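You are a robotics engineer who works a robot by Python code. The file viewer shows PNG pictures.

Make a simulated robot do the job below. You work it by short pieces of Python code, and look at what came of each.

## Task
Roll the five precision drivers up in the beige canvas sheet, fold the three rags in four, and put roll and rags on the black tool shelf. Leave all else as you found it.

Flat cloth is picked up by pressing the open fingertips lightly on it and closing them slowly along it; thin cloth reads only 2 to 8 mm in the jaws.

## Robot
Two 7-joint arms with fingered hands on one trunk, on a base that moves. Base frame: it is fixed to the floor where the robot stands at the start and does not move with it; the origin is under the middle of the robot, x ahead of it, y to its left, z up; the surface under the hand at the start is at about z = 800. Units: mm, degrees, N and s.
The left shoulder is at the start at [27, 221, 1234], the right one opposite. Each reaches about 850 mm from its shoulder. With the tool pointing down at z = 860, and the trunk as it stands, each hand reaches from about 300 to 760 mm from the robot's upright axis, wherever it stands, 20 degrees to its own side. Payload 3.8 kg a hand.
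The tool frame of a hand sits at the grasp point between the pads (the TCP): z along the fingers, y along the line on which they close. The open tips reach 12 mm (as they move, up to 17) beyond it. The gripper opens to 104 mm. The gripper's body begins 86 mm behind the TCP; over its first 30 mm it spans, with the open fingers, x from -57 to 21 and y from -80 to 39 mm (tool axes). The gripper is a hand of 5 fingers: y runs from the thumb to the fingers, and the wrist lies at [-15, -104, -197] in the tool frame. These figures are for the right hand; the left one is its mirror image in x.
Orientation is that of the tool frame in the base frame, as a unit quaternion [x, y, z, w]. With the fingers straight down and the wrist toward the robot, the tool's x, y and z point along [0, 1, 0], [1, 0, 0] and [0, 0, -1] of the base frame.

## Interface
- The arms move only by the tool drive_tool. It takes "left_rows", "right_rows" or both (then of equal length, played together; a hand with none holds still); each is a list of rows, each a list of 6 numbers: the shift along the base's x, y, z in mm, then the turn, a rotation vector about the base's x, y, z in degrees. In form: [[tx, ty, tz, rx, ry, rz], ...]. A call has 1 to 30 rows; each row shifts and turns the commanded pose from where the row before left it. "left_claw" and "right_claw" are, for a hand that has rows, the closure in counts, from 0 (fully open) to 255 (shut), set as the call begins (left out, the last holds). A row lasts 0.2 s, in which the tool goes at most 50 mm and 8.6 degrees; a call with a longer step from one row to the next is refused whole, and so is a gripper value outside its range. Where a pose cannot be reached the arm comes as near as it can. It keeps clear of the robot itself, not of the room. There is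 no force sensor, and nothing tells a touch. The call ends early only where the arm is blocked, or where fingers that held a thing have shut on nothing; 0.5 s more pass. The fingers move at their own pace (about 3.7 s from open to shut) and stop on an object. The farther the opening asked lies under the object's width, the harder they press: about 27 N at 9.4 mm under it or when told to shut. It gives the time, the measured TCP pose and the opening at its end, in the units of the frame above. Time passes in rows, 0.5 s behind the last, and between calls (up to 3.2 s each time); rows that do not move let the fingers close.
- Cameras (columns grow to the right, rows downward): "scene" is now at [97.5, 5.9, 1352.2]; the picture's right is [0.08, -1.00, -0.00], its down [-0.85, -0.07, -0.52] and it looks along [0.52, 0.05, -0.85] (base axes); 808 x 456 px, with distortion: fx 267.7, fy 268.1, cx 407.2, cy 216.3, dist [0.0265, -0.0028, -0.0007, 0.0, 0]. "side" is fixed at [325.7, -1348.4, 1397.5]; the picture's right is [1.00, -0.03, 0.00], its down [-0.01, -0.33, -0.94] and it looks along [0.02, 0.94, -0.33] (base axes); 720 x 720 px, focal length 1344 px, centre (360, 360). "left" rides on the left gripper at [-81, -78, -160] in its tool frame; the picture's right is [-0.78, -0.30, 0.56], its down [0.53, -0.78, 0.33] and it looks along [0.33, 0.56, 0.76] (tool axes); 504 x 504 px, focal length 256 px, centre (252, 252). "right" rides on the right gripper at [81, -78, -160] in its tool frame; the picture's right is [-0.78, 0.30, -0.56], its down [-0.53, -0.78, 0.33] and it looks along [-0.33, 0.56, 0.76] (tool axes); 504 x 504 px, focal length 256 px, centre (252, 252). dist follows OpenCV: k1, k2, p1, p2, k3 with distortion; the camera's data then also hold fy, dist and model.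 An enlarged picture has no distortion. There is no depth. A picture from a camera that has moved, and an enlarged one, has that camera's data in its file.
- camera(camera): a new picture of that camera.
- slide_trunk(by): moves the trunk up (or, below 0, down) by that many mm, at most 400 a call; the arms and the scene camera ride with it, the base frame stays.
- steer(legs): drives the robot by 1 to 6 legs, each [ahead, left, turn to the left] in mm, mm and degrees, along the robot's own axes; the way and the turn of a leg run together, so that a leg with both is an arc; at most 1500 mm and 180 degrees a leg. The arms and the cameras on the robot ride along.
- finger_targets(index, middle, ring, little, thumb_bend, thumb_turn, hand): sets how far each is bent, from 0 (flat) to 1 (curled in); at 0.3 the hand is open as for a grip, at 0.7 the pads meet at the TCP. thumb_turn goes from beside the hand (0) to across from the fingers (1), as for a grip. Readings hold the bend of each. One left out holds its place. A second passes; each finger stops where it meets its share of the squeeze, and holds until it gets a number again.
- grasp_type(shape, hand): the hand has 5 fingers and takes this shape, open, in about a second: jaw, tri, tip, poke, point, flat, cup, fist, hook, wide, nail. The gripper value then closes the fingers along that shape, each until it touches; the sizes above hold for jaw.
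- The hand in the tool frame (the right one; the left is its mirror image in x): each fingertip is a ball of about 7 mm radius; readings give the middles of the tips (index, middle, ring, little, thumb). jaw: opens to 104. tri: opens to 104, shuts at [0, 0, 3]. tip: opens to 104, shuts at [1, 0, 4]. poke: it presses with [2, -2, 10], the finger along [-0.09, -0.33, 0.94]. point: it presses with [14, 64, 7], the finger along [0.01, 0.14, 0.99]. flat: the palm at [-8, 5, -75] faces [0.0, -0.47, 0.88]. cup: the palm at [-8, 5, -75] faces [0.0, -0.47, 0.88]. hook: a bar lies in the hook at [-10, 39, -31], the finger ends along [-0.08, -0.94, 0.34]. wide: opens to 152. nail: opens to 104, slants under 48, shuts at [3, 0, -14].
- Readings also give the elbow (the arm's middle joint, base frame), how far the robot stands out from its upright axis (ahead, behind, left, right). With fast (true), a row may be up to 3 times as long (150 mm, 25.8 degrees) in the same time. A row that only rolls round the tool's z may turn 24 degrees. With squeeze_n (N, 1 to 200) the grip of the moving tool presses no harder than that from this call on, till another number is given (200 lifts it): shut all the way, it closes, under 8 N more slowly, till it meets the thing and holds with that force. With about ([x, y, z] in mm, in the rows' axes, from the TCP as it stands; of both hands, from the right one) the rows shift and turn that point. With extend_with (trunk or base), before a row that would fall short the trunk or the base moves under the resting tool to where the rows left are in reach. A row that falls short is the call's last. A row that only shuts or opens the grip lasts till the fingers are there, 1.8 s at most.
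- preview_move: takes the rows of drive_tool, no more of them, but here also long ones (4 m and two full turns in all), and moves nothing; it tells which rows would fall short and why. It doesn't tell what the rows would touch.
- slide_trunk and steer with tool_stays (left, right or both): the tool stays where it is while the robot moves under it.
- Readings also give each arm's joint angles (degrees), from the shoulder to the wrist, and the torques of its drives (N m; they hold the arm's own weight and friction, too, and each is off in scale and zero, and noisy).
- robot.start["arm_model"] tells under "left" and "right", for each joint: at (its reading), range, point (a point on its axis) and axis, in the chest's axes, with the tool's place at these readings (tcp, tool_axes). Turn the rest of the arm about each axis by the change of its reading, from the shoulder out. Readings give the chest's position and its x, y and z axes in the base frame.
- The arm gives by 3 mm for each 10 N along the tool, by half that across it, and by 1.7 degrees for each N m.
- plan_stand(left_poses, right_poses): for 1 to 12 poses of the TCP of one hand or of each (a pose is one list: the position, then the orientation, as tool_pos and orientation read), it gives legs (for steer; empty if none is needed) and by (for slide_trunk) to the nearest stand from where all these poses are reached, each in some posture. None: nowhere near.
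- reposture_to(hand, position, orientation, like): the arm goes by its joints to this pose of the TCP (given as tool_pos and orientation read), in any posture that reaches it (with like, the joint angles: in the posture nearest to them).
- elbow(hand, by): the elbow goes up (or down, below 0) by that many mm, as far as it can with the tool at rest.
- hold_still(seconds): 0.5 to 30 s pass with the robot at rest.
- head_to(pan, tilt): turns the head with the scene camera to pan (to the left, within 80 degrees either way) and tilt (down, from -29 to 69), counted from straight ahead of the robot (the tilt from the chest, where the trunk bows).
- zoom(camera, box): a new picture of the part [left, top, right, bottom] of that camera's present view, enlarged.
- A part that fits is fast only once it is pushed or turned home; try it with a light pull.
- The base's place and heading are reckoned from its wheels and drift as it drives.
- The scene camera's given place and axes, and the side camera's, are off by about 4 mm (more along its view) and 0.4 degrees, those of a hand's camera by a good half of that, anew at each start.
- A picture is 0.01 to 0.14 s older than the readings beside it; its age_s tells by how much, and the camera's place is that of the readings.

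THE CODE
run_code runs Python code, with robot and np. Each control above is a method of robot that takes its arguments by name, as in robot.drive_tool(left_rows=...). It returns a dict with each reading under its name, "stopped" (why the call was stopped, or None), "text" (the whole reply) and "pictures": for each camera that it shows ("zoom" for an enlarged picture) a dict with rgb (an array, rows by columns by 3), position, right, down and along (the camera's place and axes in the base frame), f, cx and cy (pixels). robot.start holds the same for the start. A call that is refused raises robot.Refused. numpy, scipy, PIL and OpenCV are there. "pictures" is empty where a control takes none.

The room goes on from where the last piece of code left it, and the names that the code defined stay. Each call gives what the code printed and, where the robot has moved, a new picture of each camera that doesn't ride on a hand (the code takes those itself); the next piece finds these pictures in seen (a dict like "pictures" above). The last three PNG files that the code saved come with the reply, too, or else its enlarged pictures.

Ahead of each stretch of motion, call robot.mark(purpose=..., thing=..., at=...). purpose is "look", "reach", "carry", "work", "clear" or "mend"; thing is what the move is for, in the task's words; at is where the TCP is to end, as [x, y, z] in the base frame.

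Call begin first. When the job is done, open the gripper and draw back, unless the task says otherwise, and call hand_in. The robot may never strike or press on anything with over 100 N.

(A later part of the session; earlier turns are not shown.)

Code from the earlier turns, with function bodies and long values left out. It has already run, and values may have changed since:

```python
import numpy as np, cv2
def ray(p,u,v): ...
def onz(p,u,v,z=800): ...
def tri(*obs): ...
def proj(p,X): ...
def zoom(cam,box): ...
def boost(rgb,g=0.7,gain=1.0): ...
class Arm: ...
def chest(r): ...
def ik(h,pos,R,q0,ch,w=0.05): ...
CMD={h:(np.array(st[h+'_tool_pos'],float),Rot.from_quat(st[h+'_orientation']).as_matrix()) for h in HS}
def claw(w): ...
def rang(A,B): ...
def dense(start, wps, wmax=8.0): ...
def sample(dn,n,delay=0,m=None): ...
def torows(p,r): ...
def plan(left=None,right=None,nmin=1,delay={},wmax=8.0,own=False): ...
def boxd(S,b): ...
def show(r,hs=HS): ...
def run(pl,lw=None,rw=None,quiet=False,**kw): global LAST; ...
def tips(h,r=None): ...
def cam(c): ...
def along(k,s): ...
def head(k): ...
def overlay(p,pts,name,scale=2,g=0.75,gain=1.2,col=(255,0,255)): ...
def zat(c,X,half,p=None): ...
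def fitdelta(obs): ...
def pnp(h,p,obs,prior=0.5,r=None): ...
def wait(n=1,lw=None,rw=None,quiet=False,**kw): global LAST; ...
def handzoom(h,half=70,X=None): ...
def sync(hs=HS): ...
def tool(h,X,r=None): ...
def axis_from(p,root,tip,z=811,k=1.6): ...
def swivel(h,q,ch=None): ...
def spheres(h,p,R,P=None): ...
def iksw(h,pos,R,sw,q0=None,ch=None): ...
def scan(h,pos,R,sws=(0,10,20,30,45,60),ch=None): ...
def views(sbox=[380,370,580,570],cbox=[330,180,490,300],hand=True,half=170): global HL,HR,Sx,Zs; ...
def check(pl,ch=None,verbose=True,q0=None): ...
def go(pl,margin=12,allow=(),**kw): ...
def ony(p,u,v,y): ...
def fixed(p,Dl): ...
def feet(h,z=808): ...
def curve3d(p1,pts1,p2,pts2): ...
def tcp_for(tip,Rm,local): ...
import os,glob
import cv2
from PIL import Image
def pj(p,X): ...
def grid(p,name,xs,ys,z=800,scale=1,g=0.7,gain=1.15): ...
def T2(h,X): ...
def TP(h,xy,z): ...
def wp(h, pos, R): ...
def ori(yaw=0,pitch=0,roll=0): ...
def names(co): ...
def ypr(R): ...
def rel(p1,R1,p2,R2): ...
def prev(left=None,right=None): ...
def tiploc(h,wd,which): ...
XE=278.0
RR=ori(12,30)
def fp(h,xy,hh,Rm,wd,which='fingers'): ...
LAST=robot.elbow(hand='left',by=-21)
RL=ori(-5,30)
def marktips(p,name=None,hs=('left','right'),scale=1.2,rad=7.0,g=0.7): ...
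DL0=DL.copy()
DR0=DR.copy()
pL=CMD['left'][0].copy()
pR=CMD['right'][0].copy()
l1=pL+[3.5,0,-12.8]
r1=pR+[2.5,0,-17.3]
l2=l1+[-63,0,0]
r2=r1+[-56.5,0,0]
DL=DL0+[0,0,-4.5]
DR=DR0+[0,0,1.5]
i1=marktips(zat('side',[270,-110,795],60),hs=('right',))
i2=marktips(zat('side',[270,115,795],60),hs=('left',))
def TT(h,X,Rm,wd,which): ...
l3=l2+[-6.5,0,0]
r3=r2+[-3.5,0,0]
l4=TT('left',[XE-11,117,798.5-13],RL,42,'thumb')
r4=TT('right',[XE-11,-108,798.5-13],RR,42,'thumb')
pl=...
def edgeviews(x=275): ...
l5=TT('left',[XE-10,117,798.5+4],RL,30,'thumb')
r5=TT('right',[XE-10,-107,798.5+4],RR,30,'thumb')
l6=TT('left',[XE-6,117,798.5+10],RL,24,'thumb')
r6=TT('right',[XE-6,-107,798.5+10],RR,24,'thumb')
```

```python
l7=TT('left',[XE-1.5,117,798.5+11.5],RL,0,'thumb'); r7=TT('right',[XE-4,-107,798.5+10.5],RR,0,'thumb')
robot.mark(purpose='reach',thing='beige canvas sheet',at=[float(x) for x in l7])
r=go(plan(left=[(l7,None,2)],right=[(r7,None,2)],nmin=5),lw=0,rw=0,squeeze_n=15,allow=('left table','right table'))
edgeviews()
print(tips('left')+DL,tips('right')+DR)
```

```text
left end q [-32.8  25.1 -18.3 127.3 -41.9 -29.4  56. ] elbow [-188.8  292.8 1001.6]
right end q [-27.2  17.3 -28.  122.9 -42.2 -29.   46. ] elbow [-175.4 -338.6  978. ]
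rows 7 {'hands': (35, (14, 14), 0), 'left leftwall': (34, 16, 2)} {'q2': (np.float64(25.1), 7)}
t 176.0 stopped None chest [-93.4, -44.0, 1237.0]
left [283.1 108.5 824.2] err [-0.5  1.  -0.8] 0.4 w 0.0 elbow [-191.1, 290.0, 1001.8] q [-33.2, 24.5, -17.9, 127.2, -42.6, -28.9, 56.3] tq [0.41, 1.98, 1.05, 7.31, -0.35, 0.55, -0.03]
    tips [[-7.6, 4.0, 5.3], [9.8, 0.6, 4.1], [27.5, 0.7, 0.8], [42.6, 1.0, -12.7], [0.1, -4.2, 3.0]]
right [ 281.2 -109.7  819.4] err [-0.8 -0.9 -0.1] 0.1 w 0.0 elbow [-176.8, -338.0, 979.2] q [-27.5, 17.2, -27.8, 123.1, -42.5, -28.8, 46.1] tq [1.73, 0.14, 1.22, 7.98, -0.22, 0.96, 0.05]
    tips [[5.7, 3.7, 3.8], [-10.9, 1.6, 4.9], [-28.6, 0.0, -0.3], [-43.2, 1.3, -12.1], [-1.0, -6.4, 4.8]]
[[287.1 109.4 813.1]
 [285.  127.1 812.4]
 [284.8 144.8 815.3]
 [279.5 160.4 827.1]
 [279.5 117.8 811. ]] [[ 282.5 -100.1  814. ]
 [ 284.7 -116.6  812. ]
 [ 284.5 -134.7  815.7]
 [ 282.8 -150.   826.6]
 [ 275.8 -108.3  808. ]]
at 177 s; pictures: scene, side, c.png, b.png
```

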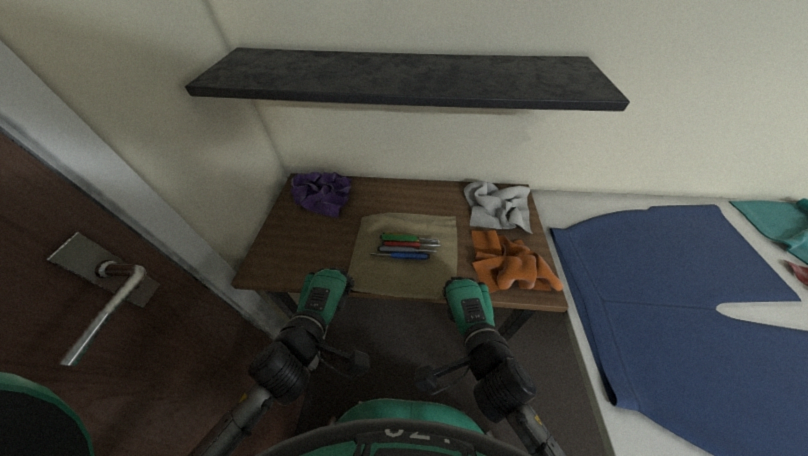

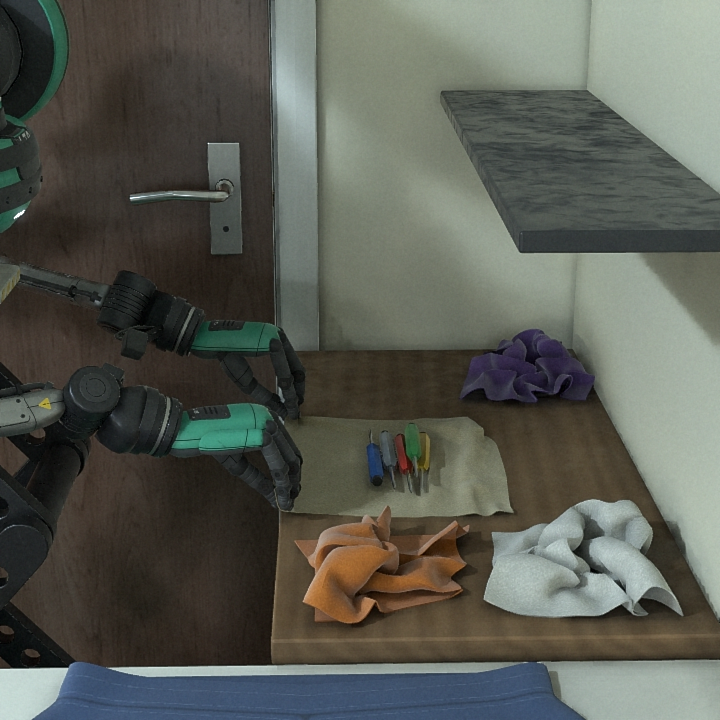

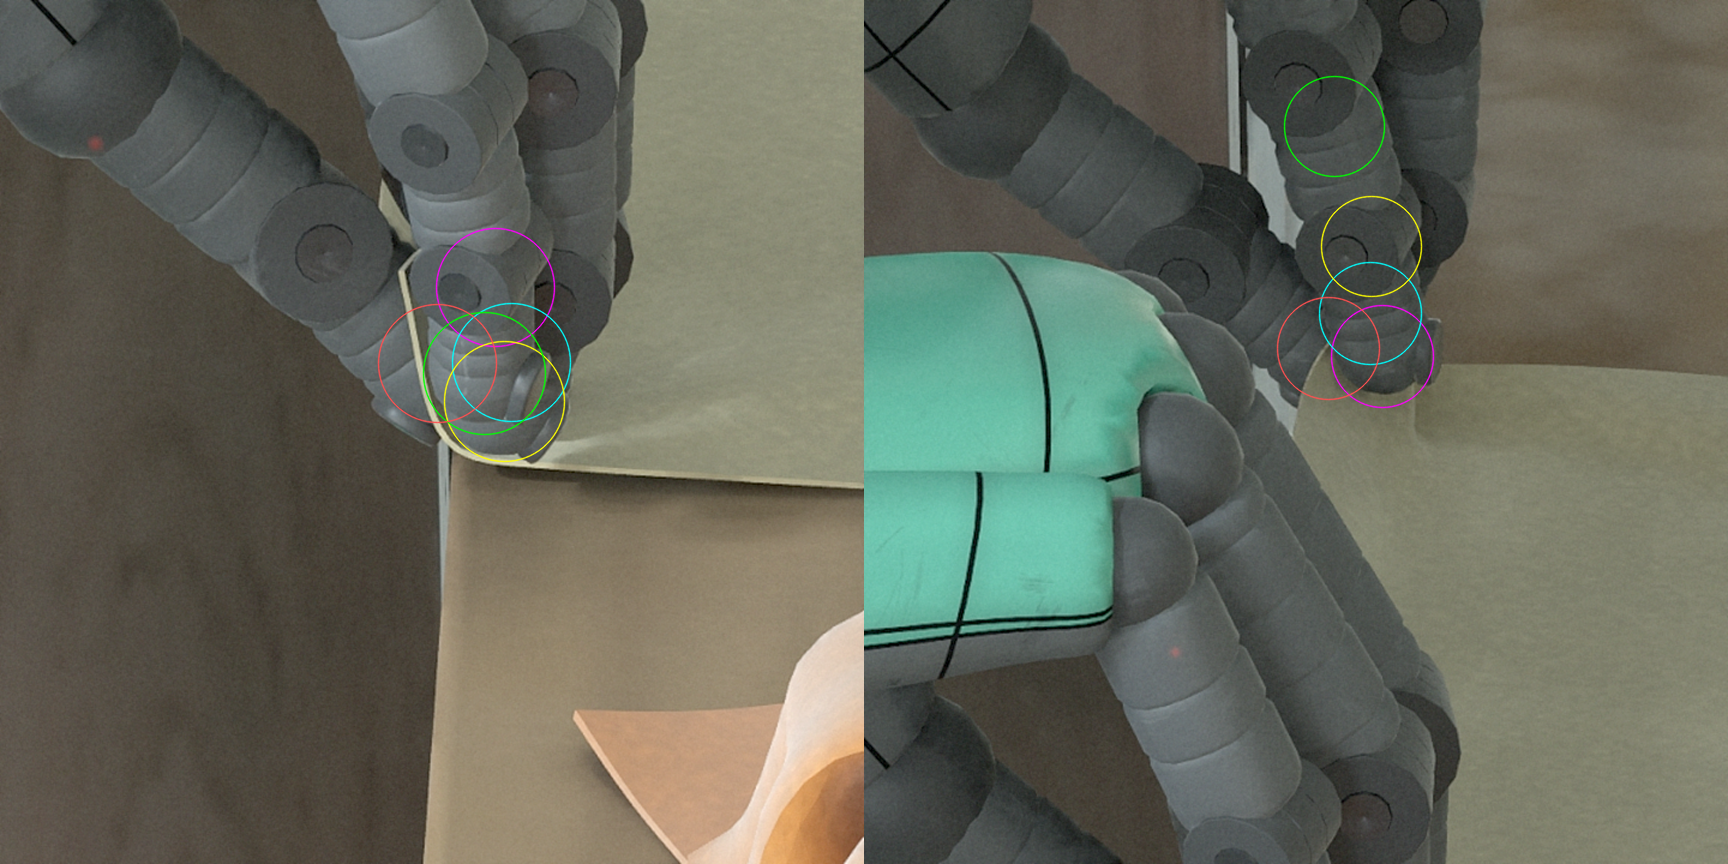

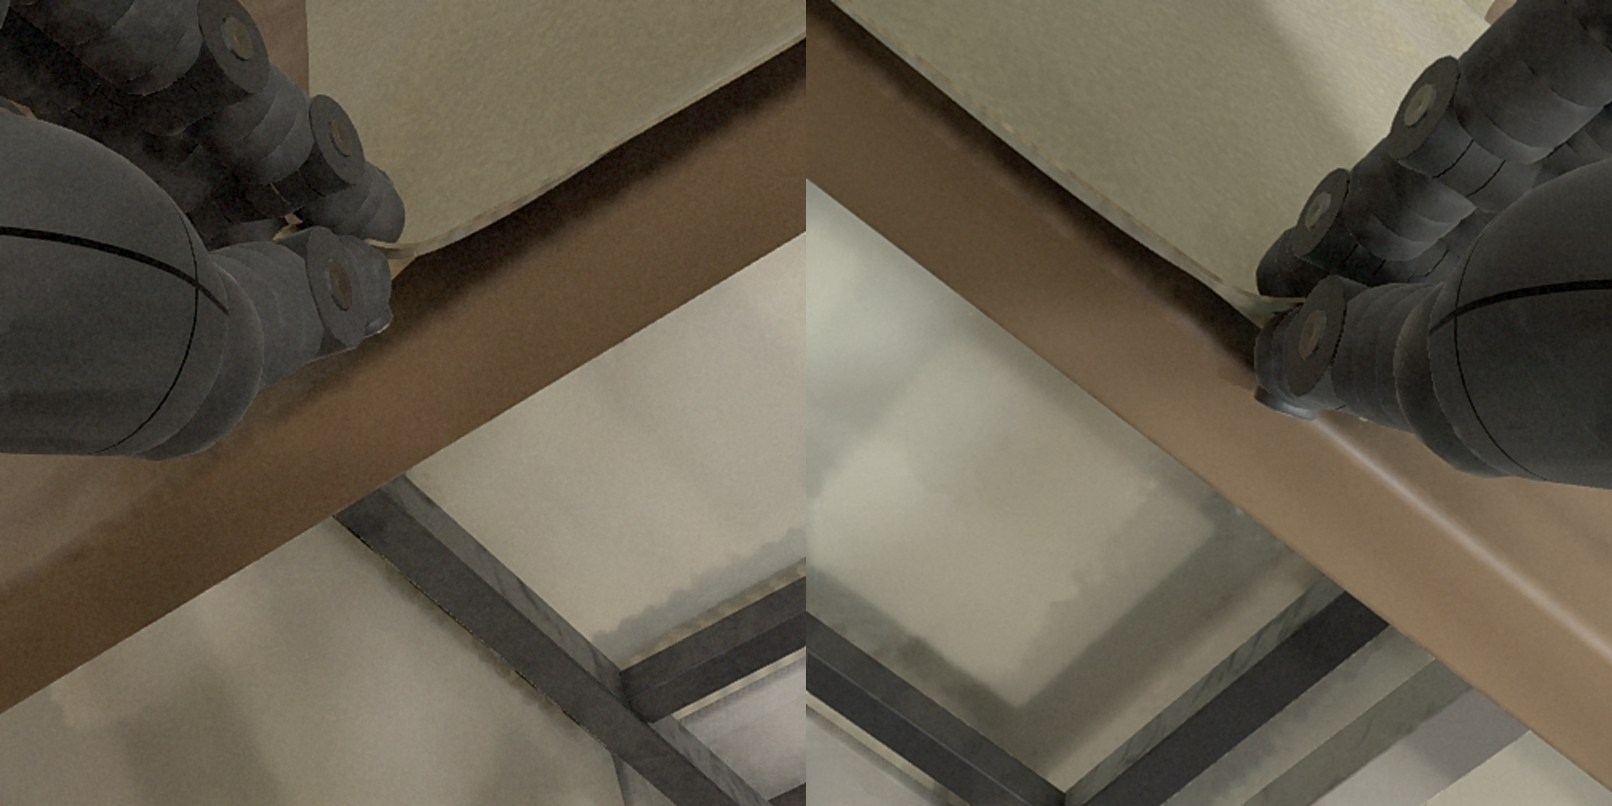

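```python
ps=zoom('scene',[355,210,465,290])
grid(ps,'a.png',range(340,540,20),range(-120,141,40),z=808,scale=1.7)
pd=zat('side',[420,0,805],60)
grid(pd,'c.png',range(340,520,20),[-40,0,40],z=808,scale=1.3)
PIN=np.array([0,-1,4.0])
def pin(h,X,Rm): return tcp_for(T2(h,X),Rm,PIN)
def pinpos(h): 
    p_,R_=CMD[h]; return p_+R_@PIN+(DL if h=='left' else DR)
print(pinpos('left'),pinpos('right'))
yL=pinpos('left')[1]; yR=pinpos('right')[1]
arc=[(297,838,24),(330,868,14),(370,880,4),(408,868,-6),(432,842,-14),(440,822,-20)]
plB=plan(left=[(pin('left',[x,yL-0.5,z],ori(-5,p)),ori(-5,p),14) for x,z,p in arc],right=[(pin('right',[x,yR+0.5,z],ori(12,p)),ori(12,p),14) for x,z,p in arc])
check(plB)
```

```text
[283.2 116.4 812.5] [ 280.6 -105.6  811.5]
left end q [ 33.9  16.6 -27.5  83.1  22.1 -87.5  19.1] elbow [ 113.4  247.3 1003.7]
right end q [ 34.9   2.  -26.3  76.3  11.5 -87.3  13.3] elbow [ 121.4 -262.6  999.6]
rows 17 {'hands': (-4, (14, 14), 17), 'left leftwall': (-2, 16, 5), 'left lever': (-9, 16, 11)} {'q2': (np.float64(16.6), 17)}
at 177 s; pictures: a.png, c.png
```

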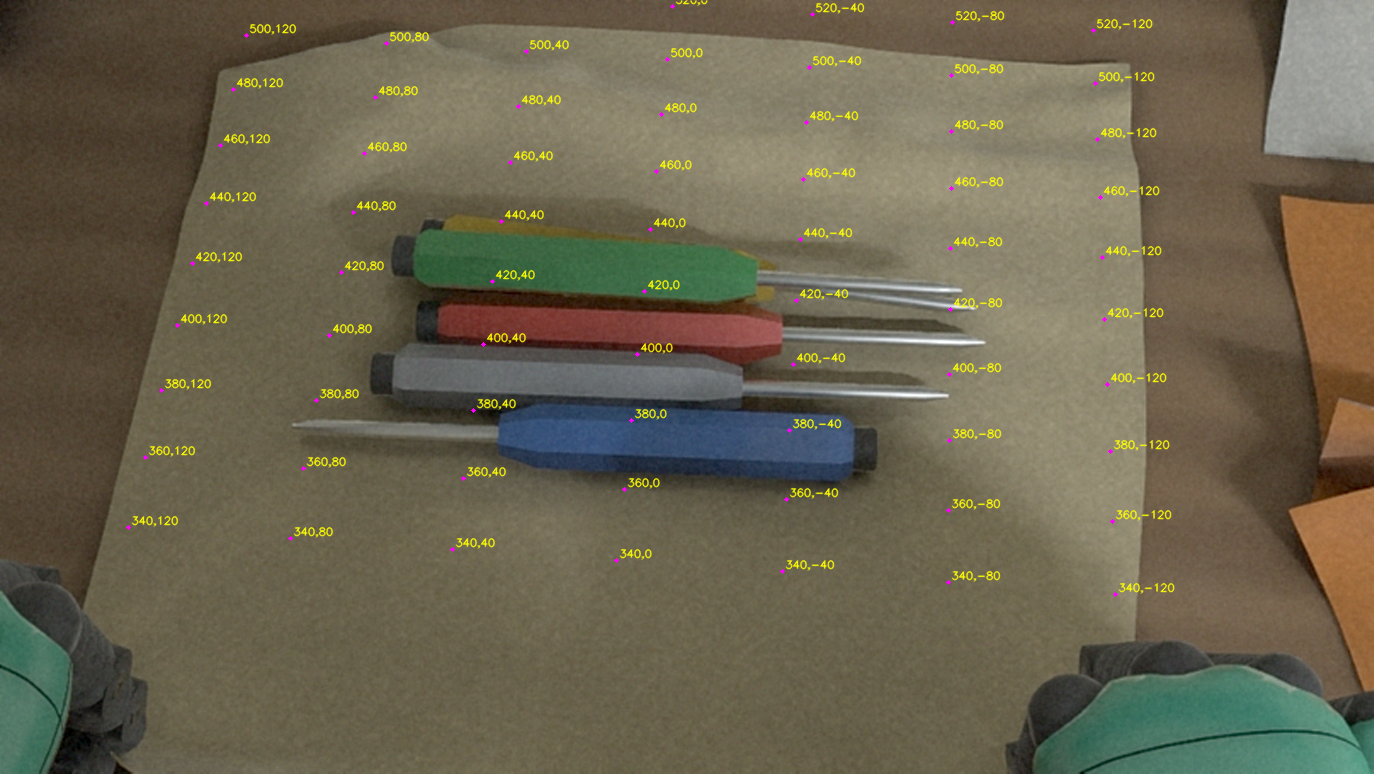

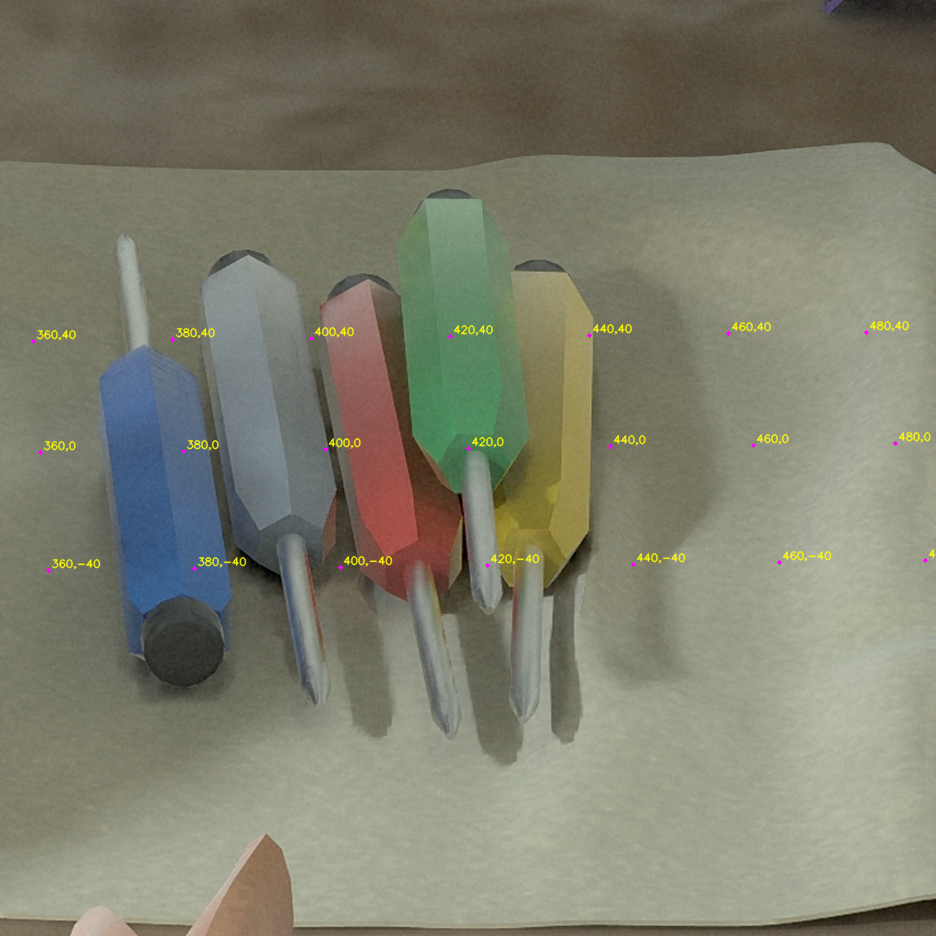

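```python
print(swivel('left',np.array(LAST['left_joint angles'])))
scan('left',CMD['left'][0],CMD['left'][1],sws=(0,5,10,15,20,25))
arc=[(297,838,24,0),(332,868,14,2),(374,880,4,5),(412,868,-6,8),(436,842,-14,10),(443,822,-20,10)]
def mkB(): return plan(left=[(pin('left',[x-1,yL-0.5,z],ori(-5,p)),ori(-5,p),14) for x,z,p,ro in arc],right=[(pin('right',[x,yR+0.5,z],ori(12,p,ro)),ori(12,p,ro),14) for x,z,p,ro in arc])
plB=mkB()
for sw in (8,14):
    q=iksw('left',CMD['left'][0],CMD['left'][1],sw)
    print(q)
    try: check(plB,q0={'left':q[0] if isinstance(q,tuple) else q,'right':np.array(LAST['right_joint angles'])})
    except Exception as e: print('E',e)
```

```text
(np.float64(16.7), 330, array([-191.2,  290.1, 1001.7]))
  sw 0 [-37.    9.3 -10.7 127.3 -24.4 -21.   26.7] 0.0 [-218.6  219.1  996. ]
  sw 5 [-36.1  13.9 -12.7 127.3 -31.1 -23.   36.7] 0.0 [-212.1  241.1  996.4]
  sw 10 [-34.9  18.4 -14.8 127.3 -36.3 -25.3  45.3] 0.0 [-204.   262.4  997.8]
  sw 15 [-33.5  22.9 -17.1 127.3 -40.3 -28.   52.7] 0.0 [-194.2  283.  1000.2]
  sw 20 [-31.9  27.4 -19.5 127.3 -43.3 -30.8  59.2] 0.0 [-182.9  302.7 1003.4]
  sw 25 [-30.   31.7 -22.2 127.3 -45.4 -33.8  64.8] 0.0 [-170.2  321.3 1007.5]
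(array([-35.4,  16.6, -14. , 127.3, -34.4, -24.4,  42. ]), np.float64(6.281791638210159e-12), array([-207.4,  254. ,  997.2]))
left end q [ 32.   11.8 -21.6  82.5  16.5 -88.8  14.6] elbow [109.  225.8 995.2]
right end q [ 35.2   5.1 -23.7  75.   23.3 -84.   11.6] elbow [ 122.7 -279.6 1001. ]
rows 17 {'hands': (30, (14, 14), 17), 'left leftwall': (34, 16, 5), 'left lever': (25, 16, 12)} {'q2': (np.float64(11.8), 17)}
(array([-33.8,  22. , -16.6, 127.3, -39.6, -27.4,  51.3]), np.float64(1.4157989878894976e-13), array([-196.3,  279. ,  999.6]))
left end q [ 33.5  15.  -25.6  82.5  20.3 -87.8  17.6] elbow [ 112.9  240.  1001.3]
right end q [ 35.2   5.1 -23.7  75.   23.3 -84.   11.6] elbow [ 122.7 -279.6 1001. ]
rows 17 {'hands': (30, (14, 14), 17), 'left leftwall': (10, 16, 5), 'left lever': (2, 16, 11)} {'q2': (np.float64(15.0), 17)}
at 177 s; pictures: none, as the robot has not moved
```

```python
cL,cR=CMD['left'],CMD['right']
robot.mark(purpose='work',thing='beige canvas sheet',at=[float(x) for x in pin('right',[443,yR,822],ori(12,-20,10))])
LAST=robot.elbow(hand='left',by=-7); sync()
print(LAST['stopped'],LAST['left_elbow'],swivel('left',np.array(LAST['left_joint angles'])),CMD['left'][0]-cL[0],CMD['right'][0]-cR[0])
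plB=mkB()
r=go(plB,allow=('left table','right table'))
views(sbox=[330,370,570,610],cbox=[320,180,500,310])
```

```text
None [-199.9, 274.1, 999.0] (np.float64(12.7), 330, array([-199.8,  273.6,  999.2])) [-0.6  0.9 -0.7] [-0.8 -1.1  0.1]
left end q [ 33.3  14.7 -25.1  82.5  19.9 -88.   17.2] elbow [ 112.5  238.3 1000.2]
right end q [ 35.2   5.  -23.6  75.   23.2 -84.1  11.6] elbow [ 122.7 -279.4 1000.4]
rows 17 {'hands': (30, (14, 14), 17), 'left leftwall': (12, 16, 5), 'left lever': (5, 16, 11)} {'q2': (np.float64(14.7), 17)}
NOT RUN: ['left lever']
Traceback (most recent call last):
  File "code88", line 6, in <module>
    r=go(plB,allow=('left table','right table'))
  File "code47", line 31, in go
    if bad: print('NOT RUN:',bad);raise SystemExit
                                  ^^^^^^^^^^^^^^^^
SystemExit
at 178 s; pictures: scene, side
```

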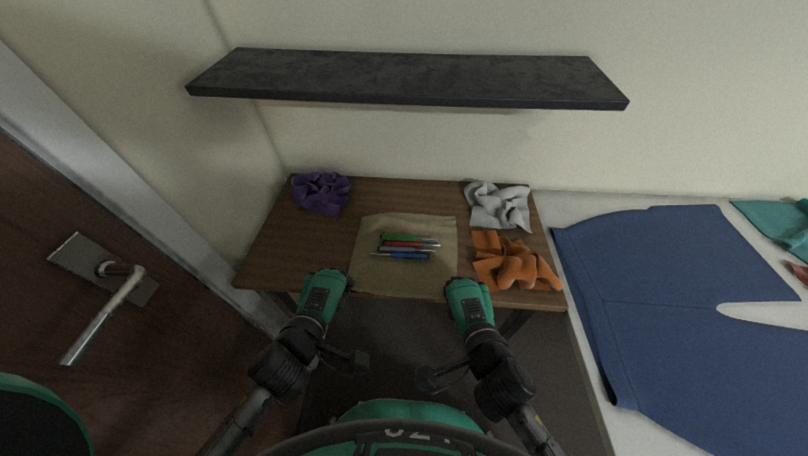

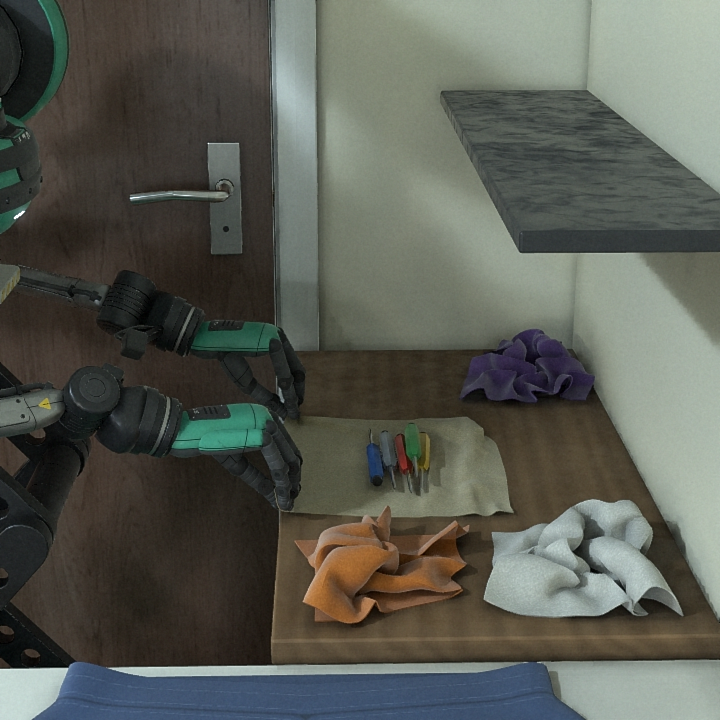

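```python
arc=[(297,838,24,1,3),(332,868,14,5,6),(374,880,4,10,7),(412,868,-6,14,7),(436,842,-14,14,5),(443,822,-20,12,2)]
def mkB(yl=-3): return plan(left=[(pin('left',[x-1,yL-0.5,z],ori(yl,p,rl)),ori(yl,p,rl),14) for x,z,p,ro,rl in arc],right=[(pin('right',[x,yR+0.5,z],ori(12,p,ro)),ori(12,p,ro),14) for x,z,p,ro,rl in arc])
for yl in (-5,0):
    plB=mkB(yl); check(plB)
```

```text
left end q [ 31.7   9.8 -20.6  82.5  12.6 -89.8  13.5] elbow [108.3 216.2 992.7]
right end q [ 36.1   7.7 -25.9  74.7  28.2 -82.6  13. ] elbow [ 125.5 -291.8 1003.6]
rows 17 {'hands': (25, (14, 14), 6), 'left leftwall': (26, 16, 4), 'left lever': (32, 16, 11)} {'q2': (np.float64(9.8), 17)}
left end q [ 30.    4.5 -15.   82.6   4.9 -91.2  13.7] elbow [102.7 191.8 986.3]
right end q [ 36.1   7.7 -25.9  74.7  28.2 -82.6  13. ] elbow [ 125.5 -291.8 1003.6]
rows 17 {'hands': (15, (14, 14), 6)} {'q2': (np.float64(4.5), 17)}
at 178 s; pictures: none, as the robot has not moved
```

```python
plB=mkB(-5)
r=go(plB,allow=('left table','right table'))
views(sbox=[330,370,570,610],cbox=[320,180,500,310])
```

```text
left end q [ 31.7   9.8 -20.6  82.5  12.6 -89.8  13.5] elbow [108.3 216.2 992.7]
right end q [ 36.1   7.7 -25.9  74.7  28.2 -82.6  13. ] elbow [ 125.5 -291.8 1003.6]
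rows 17 {'hands': (25, (14, 14), 6), 'left leftwall': (26, 16, 4), 'left lever': (32, 16, 11)} {'q2': (np.float64(9.8), 17)}
t 181.4 stopped None chest [-93.0, -43.9, 1236.5]
left [446.1 106.  833.9] err [ 0.3 -0.6 -0. ] 0.2 w 0.0 elbow [113.0, 230.0, 998.0] q [33.1, 12.8, -24.4, 82.4, 16.3, -89.3, 16.6] tq [13.09, 1.32, 3.25, 6.49, -0.25, 0.37, -0.04]
    tips [[-7.3, 5.3, 5.3], [9.8, 0.6, 4.1], [27.5, 0.7, 0.8], [42.6, 1.0, -12.7], [0.0, -4.3, 2.6]]
right [ 447.8 -107.   829.7] err [-0.1  1.3  0.4] 0.3 w 0.0 elbow [133.0, -309.0, 1011.9] q [38.4, 11.6, -31.7, 74.7, 33.8, -80.7, 16.4] tq [14.94, -0.39, 5.47, 6.94, 0.13, 0.66, 0.07]
    tips [[5.7, 7.9, 4.9], [-10.8, 1.7, 4.5], [-28.6, 0.0, -0.3], [-43.2, 1.3, -12.1], [-0.2, -3.5, 3.3]]
at 181 s; pictures: scene, side, c.png, a.png, b.png
```

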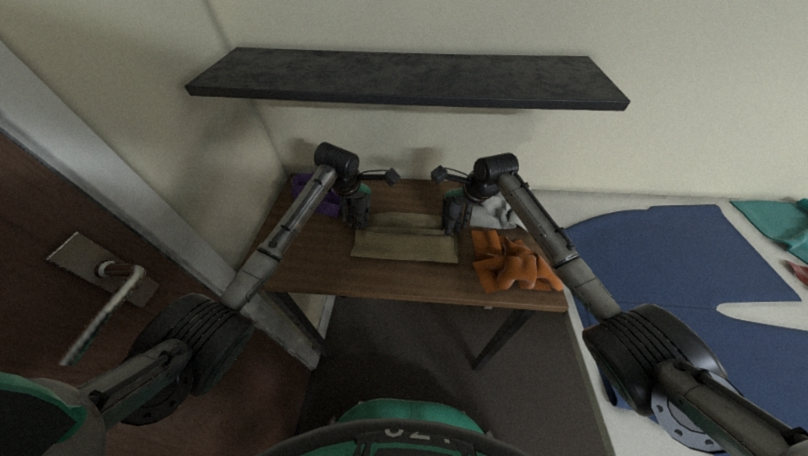

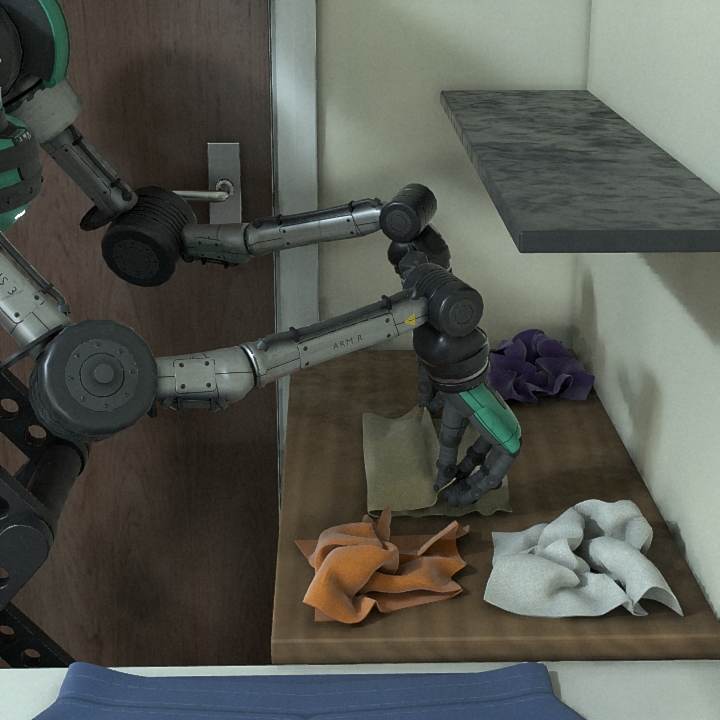

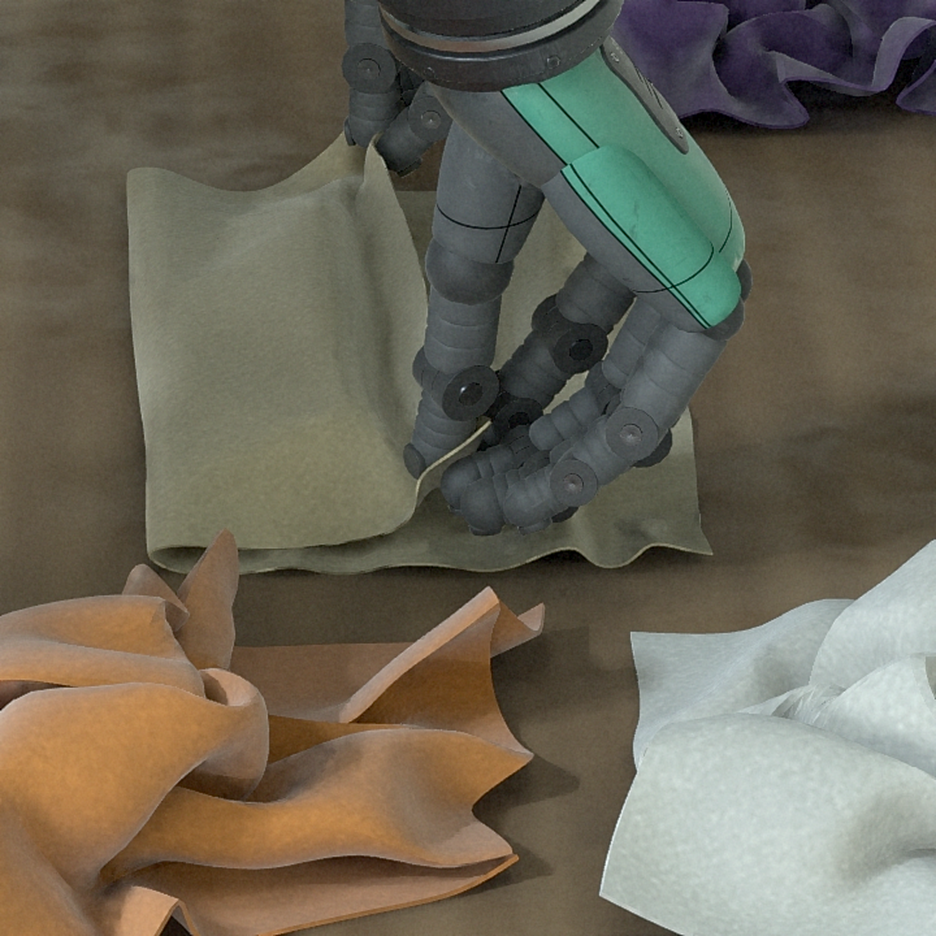

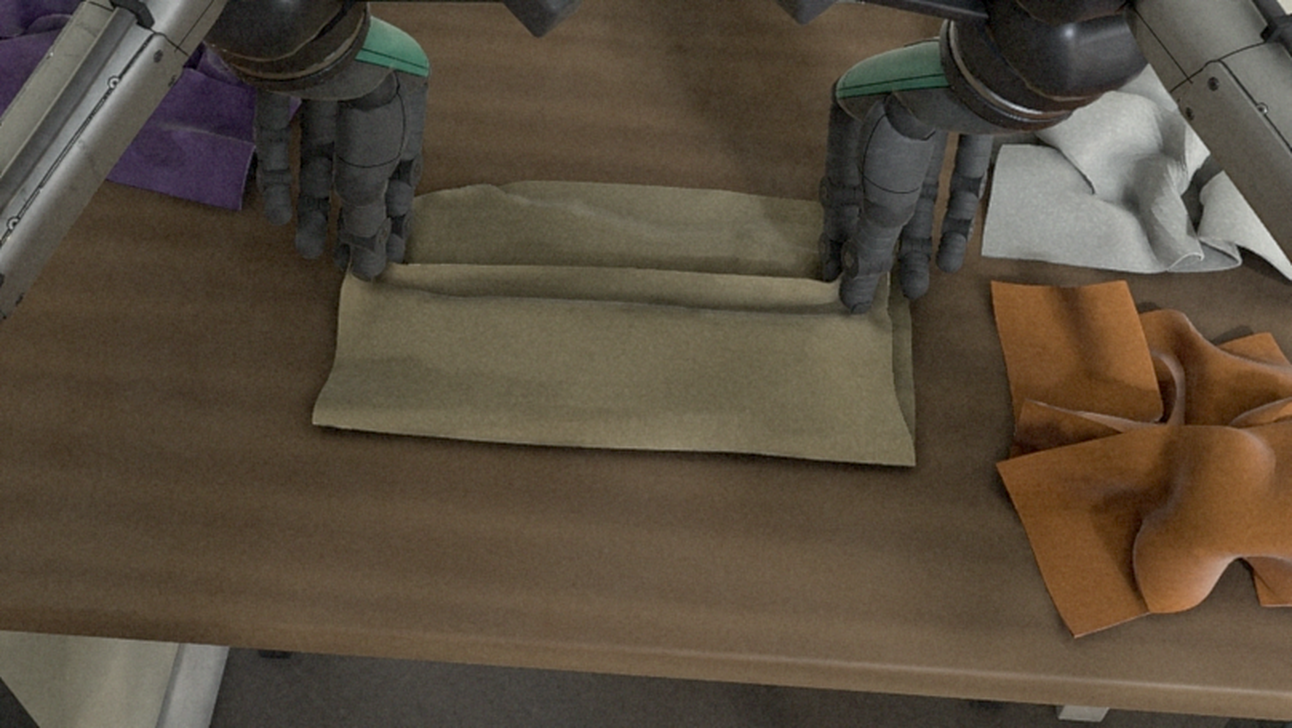

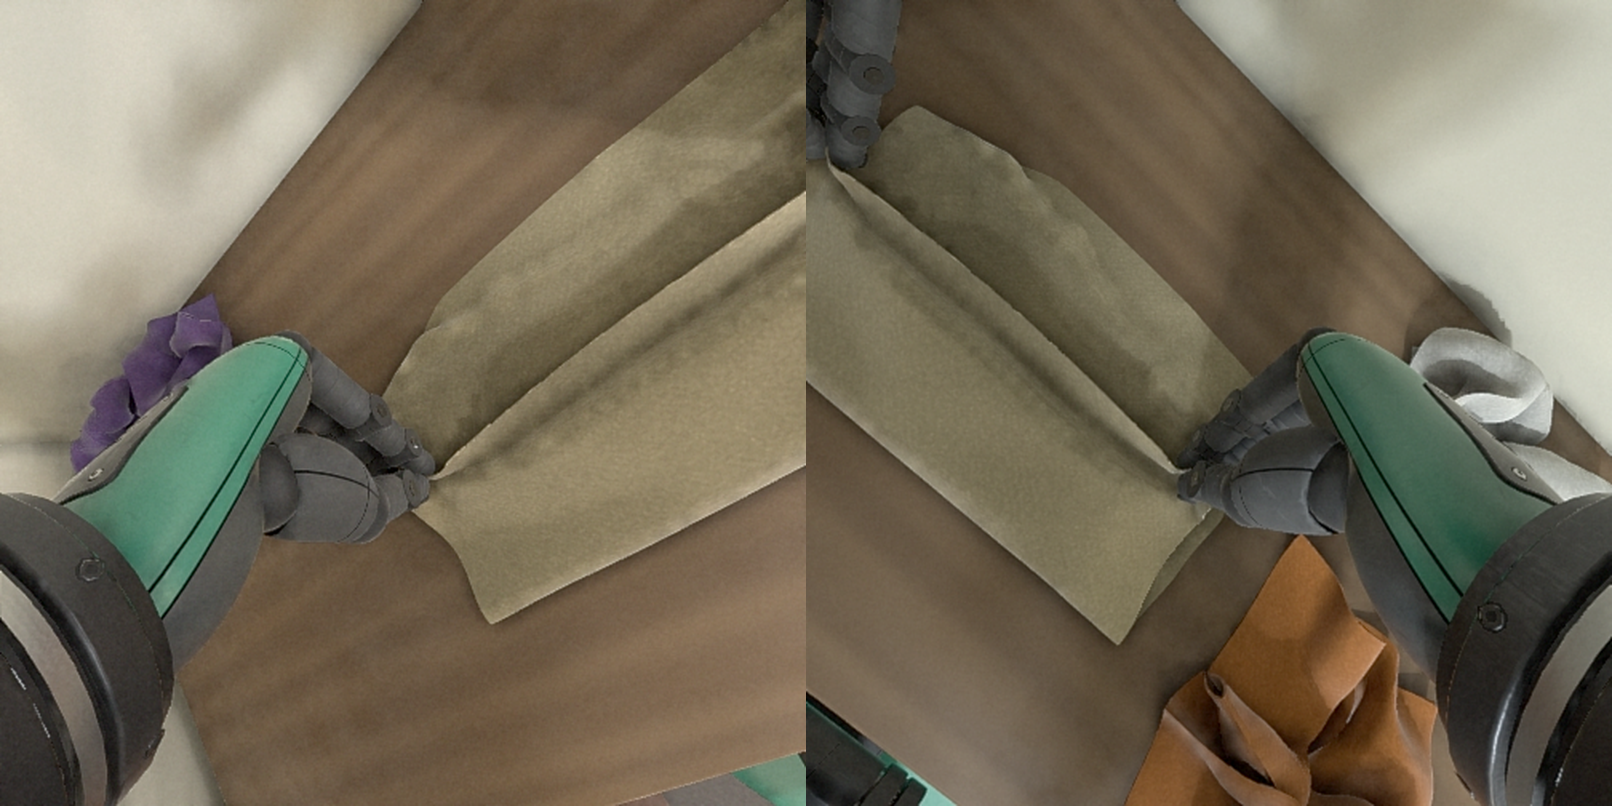

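```python
DL=DL0.copy(); DR=DR0.copy()
pL=CMD['left'][0].copy(); pR=CMD['right'][0].copy()
RLa=ori(-50,3); RRa=ori(50,3)
WA=30
la=TT('left',[480,104,836],RLa,WA,'thumb'); ra=TT('right',[497,-116,830],RRa,WA,'thumb')
robot.mark(purpose='clear',thing='beige canvas sheet',at=[float(x) for x in ra])
pl=plan(left=[(pL+[5,0,0],None,2.5),(pL+[32,0,-2],ori(-10,-12,0),7),(pL+[48,-6,18],ori(-25,-5,0),10),(la,RLa,12)],
        right=[(pR+[5,0,0],None,2.5),(pR+[32,0,-2],ori(16,-12,6),7),(pR+[52,2,16],ori(28,-5,2),10),(ra,RRa,12)])
r=go(pl,lw=WA,rw=WA,allow=('left table','right table'))
views(sbox=[340,370,580,610],cbox=[320,180,500,310])
```

```text
left end q [ 34.4  17.5 -22.   75.8  48.9 -66.5 -36.7] elbow [ 115.7  253.9 1006.6]
right end q [ 42.5  14.3 -34.6  67.4  49.9 -59.4 -29.9] elbow [ 146.3 -321.  1026.8]
rows 13 {'hands': (31, (14, 14), 4), 'left lever': (19, 16, 12), 'left shelf': (43, 11, 9), 'right shelf': (44, 11, 9)} {'q2': (np.float64(12.7), 2)}
t 184.6 stopped None chest [-93.0, -43.8, 1236.7]
left [497.1  77.2 844. ] err [ 0.9 -0.2 -0. ] 0.3 w 29.8 elbow [116.2, 255.1, 1008.0] q [34.6, 17.6, -22.3, 75.5, 49.4, -66.3, -36.5] tq [14.38, 1.29, 3.33, 6.29, 0.41, 0.58, -0.01]
    tips [[-6.4, 22.2, 4.8], [11.2, 22.1, 4.4], [27.4, 21.7, 0.2], [43.0, 24.7, -11.3], [0.0, -22.9, 2.9]]
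right [ 515.5 -100.2  839.7] err [1.3 1.2 0.2] 0.3 w 30.1 elbow [149.1, -324.0, 1030.0] q [43.5, 15.0, -36.5, 67.0, 51.2, -58.5, -29.0] tq [15.8, -1.0, 5.18, 6.69, 0.4, 0.74, 0.08]
    tips [[5.8, 22.4, 4.1], [-10.7, 22.6, 3.1], [-28.3, 21.8, 0.0], [-43.5, 23.9, -11.7], [-0.6, -23.7, 3.1]]
at 185 s; pictures: scene, side, c.png, a.png, b.png
```

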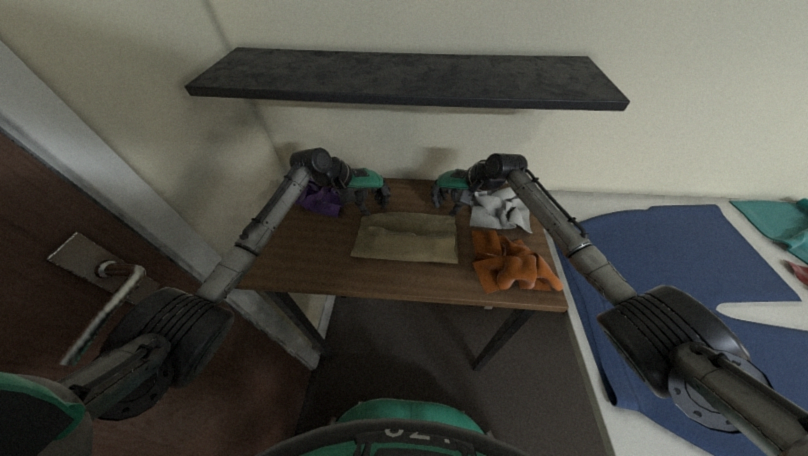

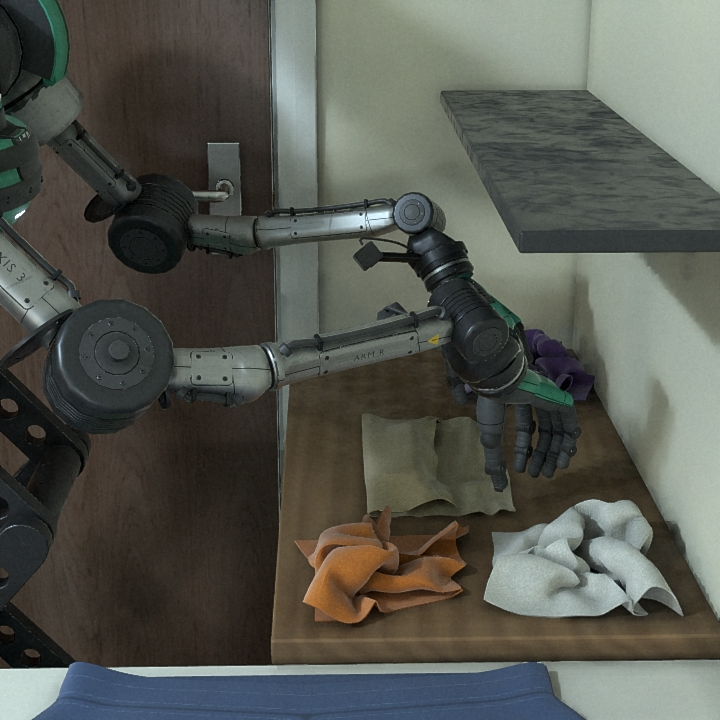

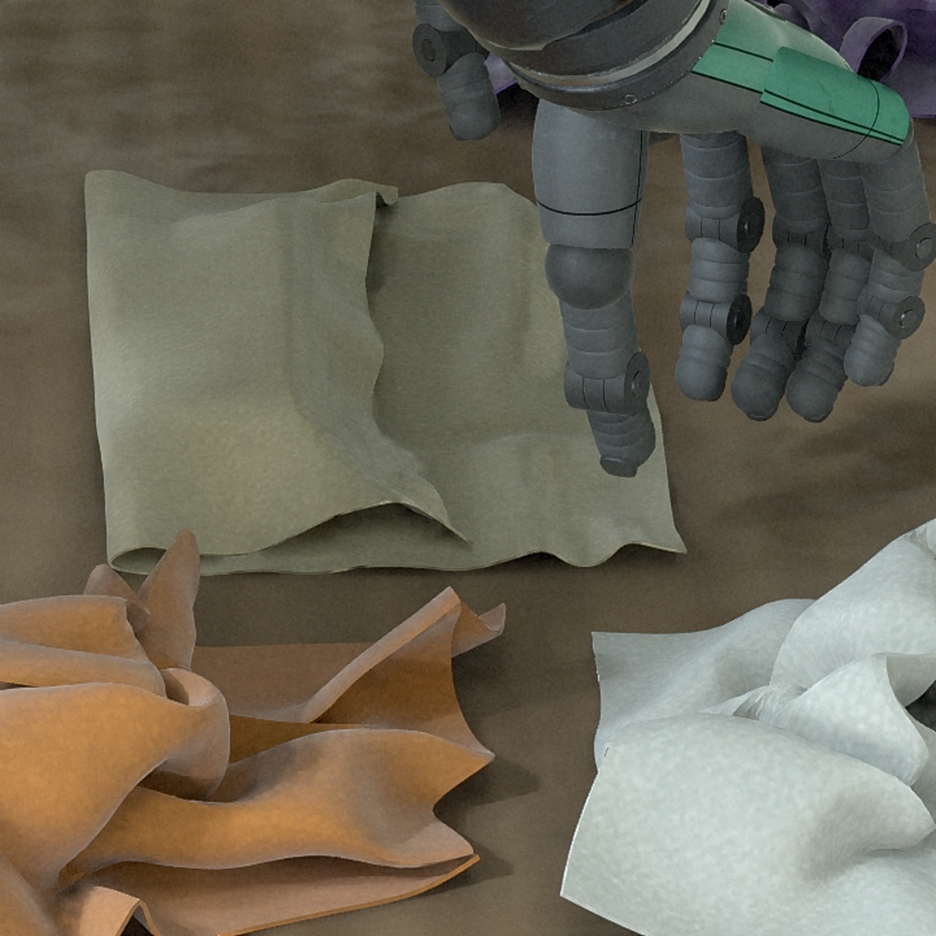

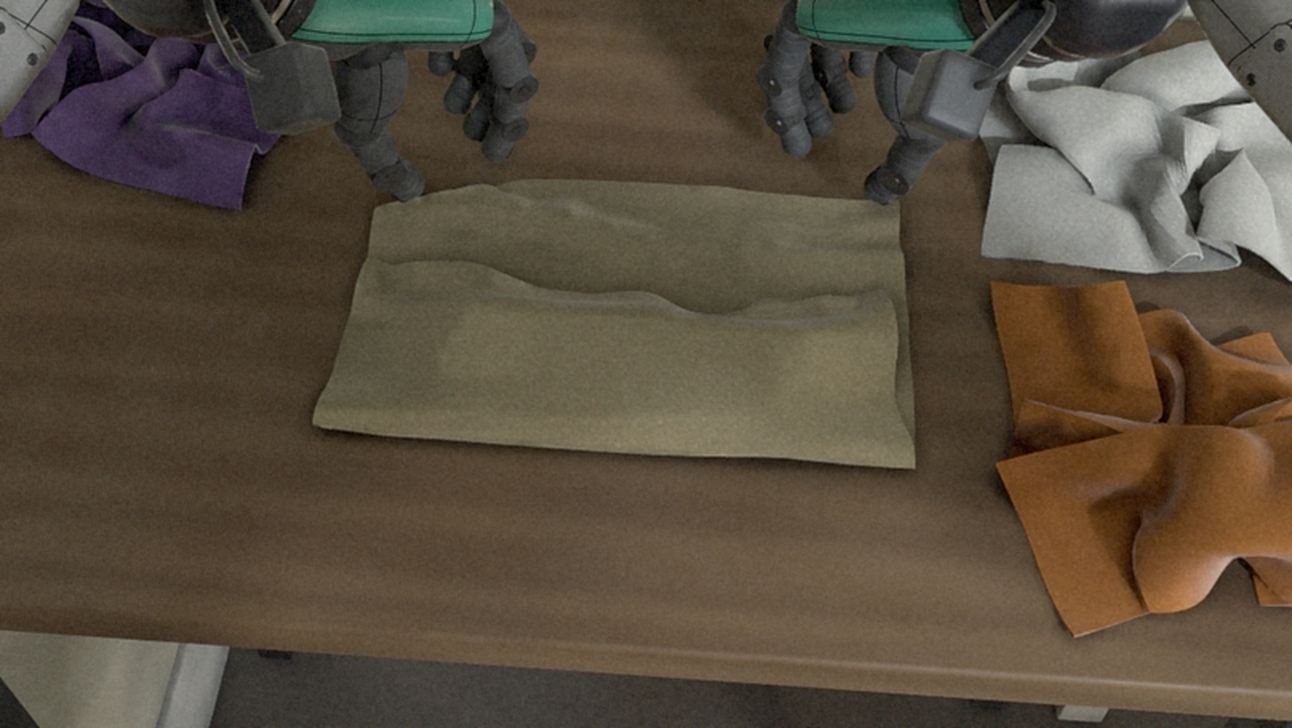

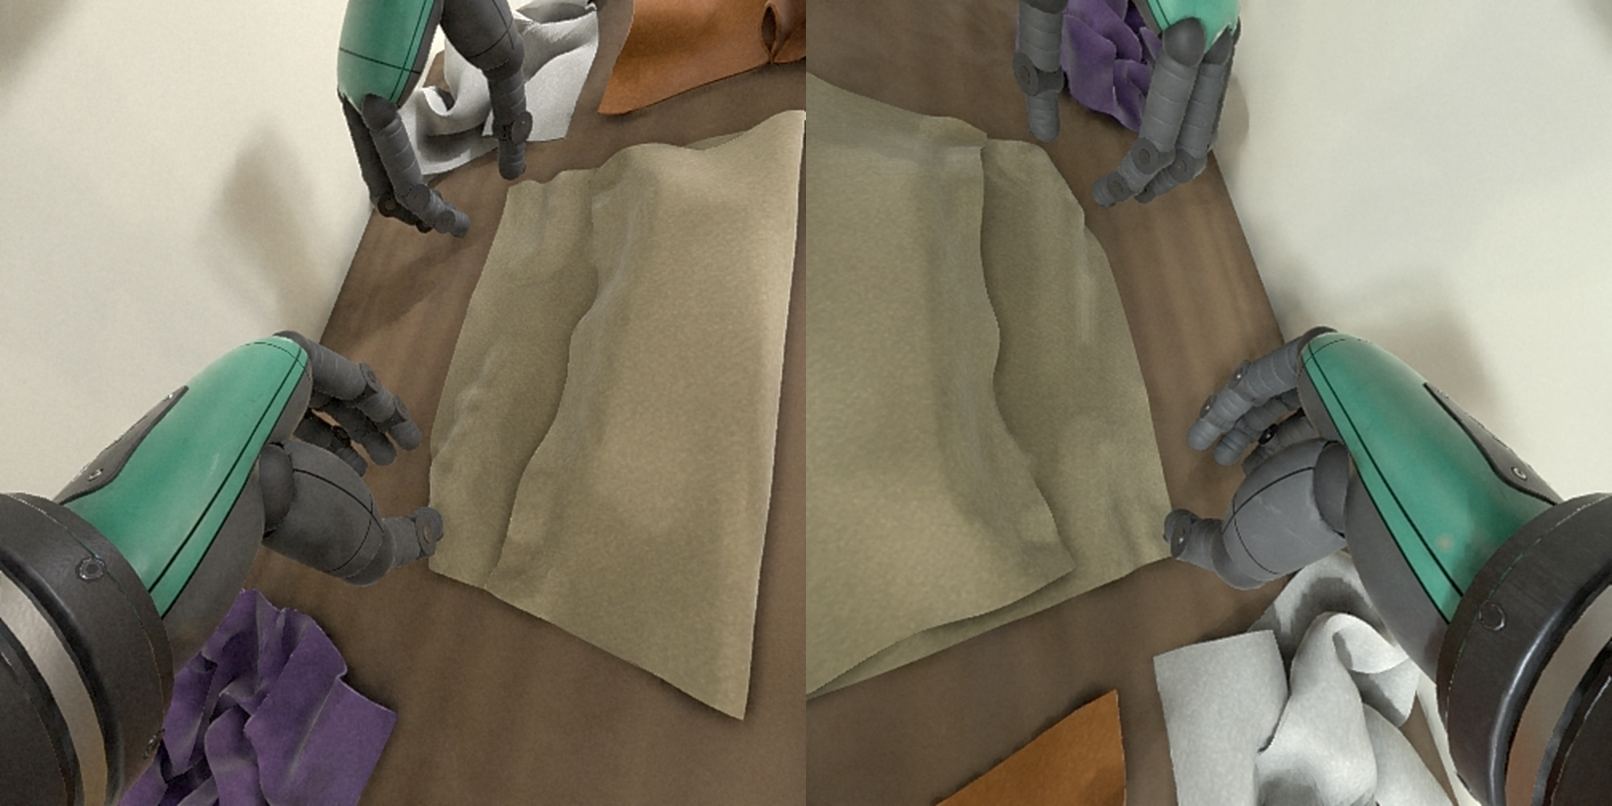

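```python
ps=zoom('scene',[350,180,470,240])
marktips(ps,'t.png',scale=1.9); 
pp=dict(ps); 
im=np.array(Image.open('t.png'))
for x in range(460,541,20):
    for y in range(-140,141,20):
        u,v=pj(ps,[x,y,800])*1.9
        cv2.circle(im,(int(u),int(v)),2,(255,0,255),-1); cv2.putText(im,f'{x},{y}',(int(u)+3,int(v)-3),cv2.FONT_HERSHEY_SIMPLEX,0.33,(255,255,0),1,cv2.LINE_AA)
Image.fromarray(im).save('a.png')
ims=[]
for h,D_,y0 in (('left',DL,90),('right',DR,-100)):
    p_=fixed(zat(h,[495,y0,805],65),D_)
    grid(p_,'t.png',range(460,541,20),range(y0-60,y0+41,20),z=800,scale=1.7); ims.append(np.array(Image.open('t.png')))
Image.fromarray(np.hstack(ims)).save('b.png'); os.remove('t.png')
i1=marktips(zat('side',[510,-110,815],50),hs=('right',))
i2=marktips(zat('side',[490,100,820],50),hs=('left',))
Image.fromarray(np.hstack([i1,i2])).save('c.png')
```

```text
at 185 s; pictures: a.png, b.png, c.png
```

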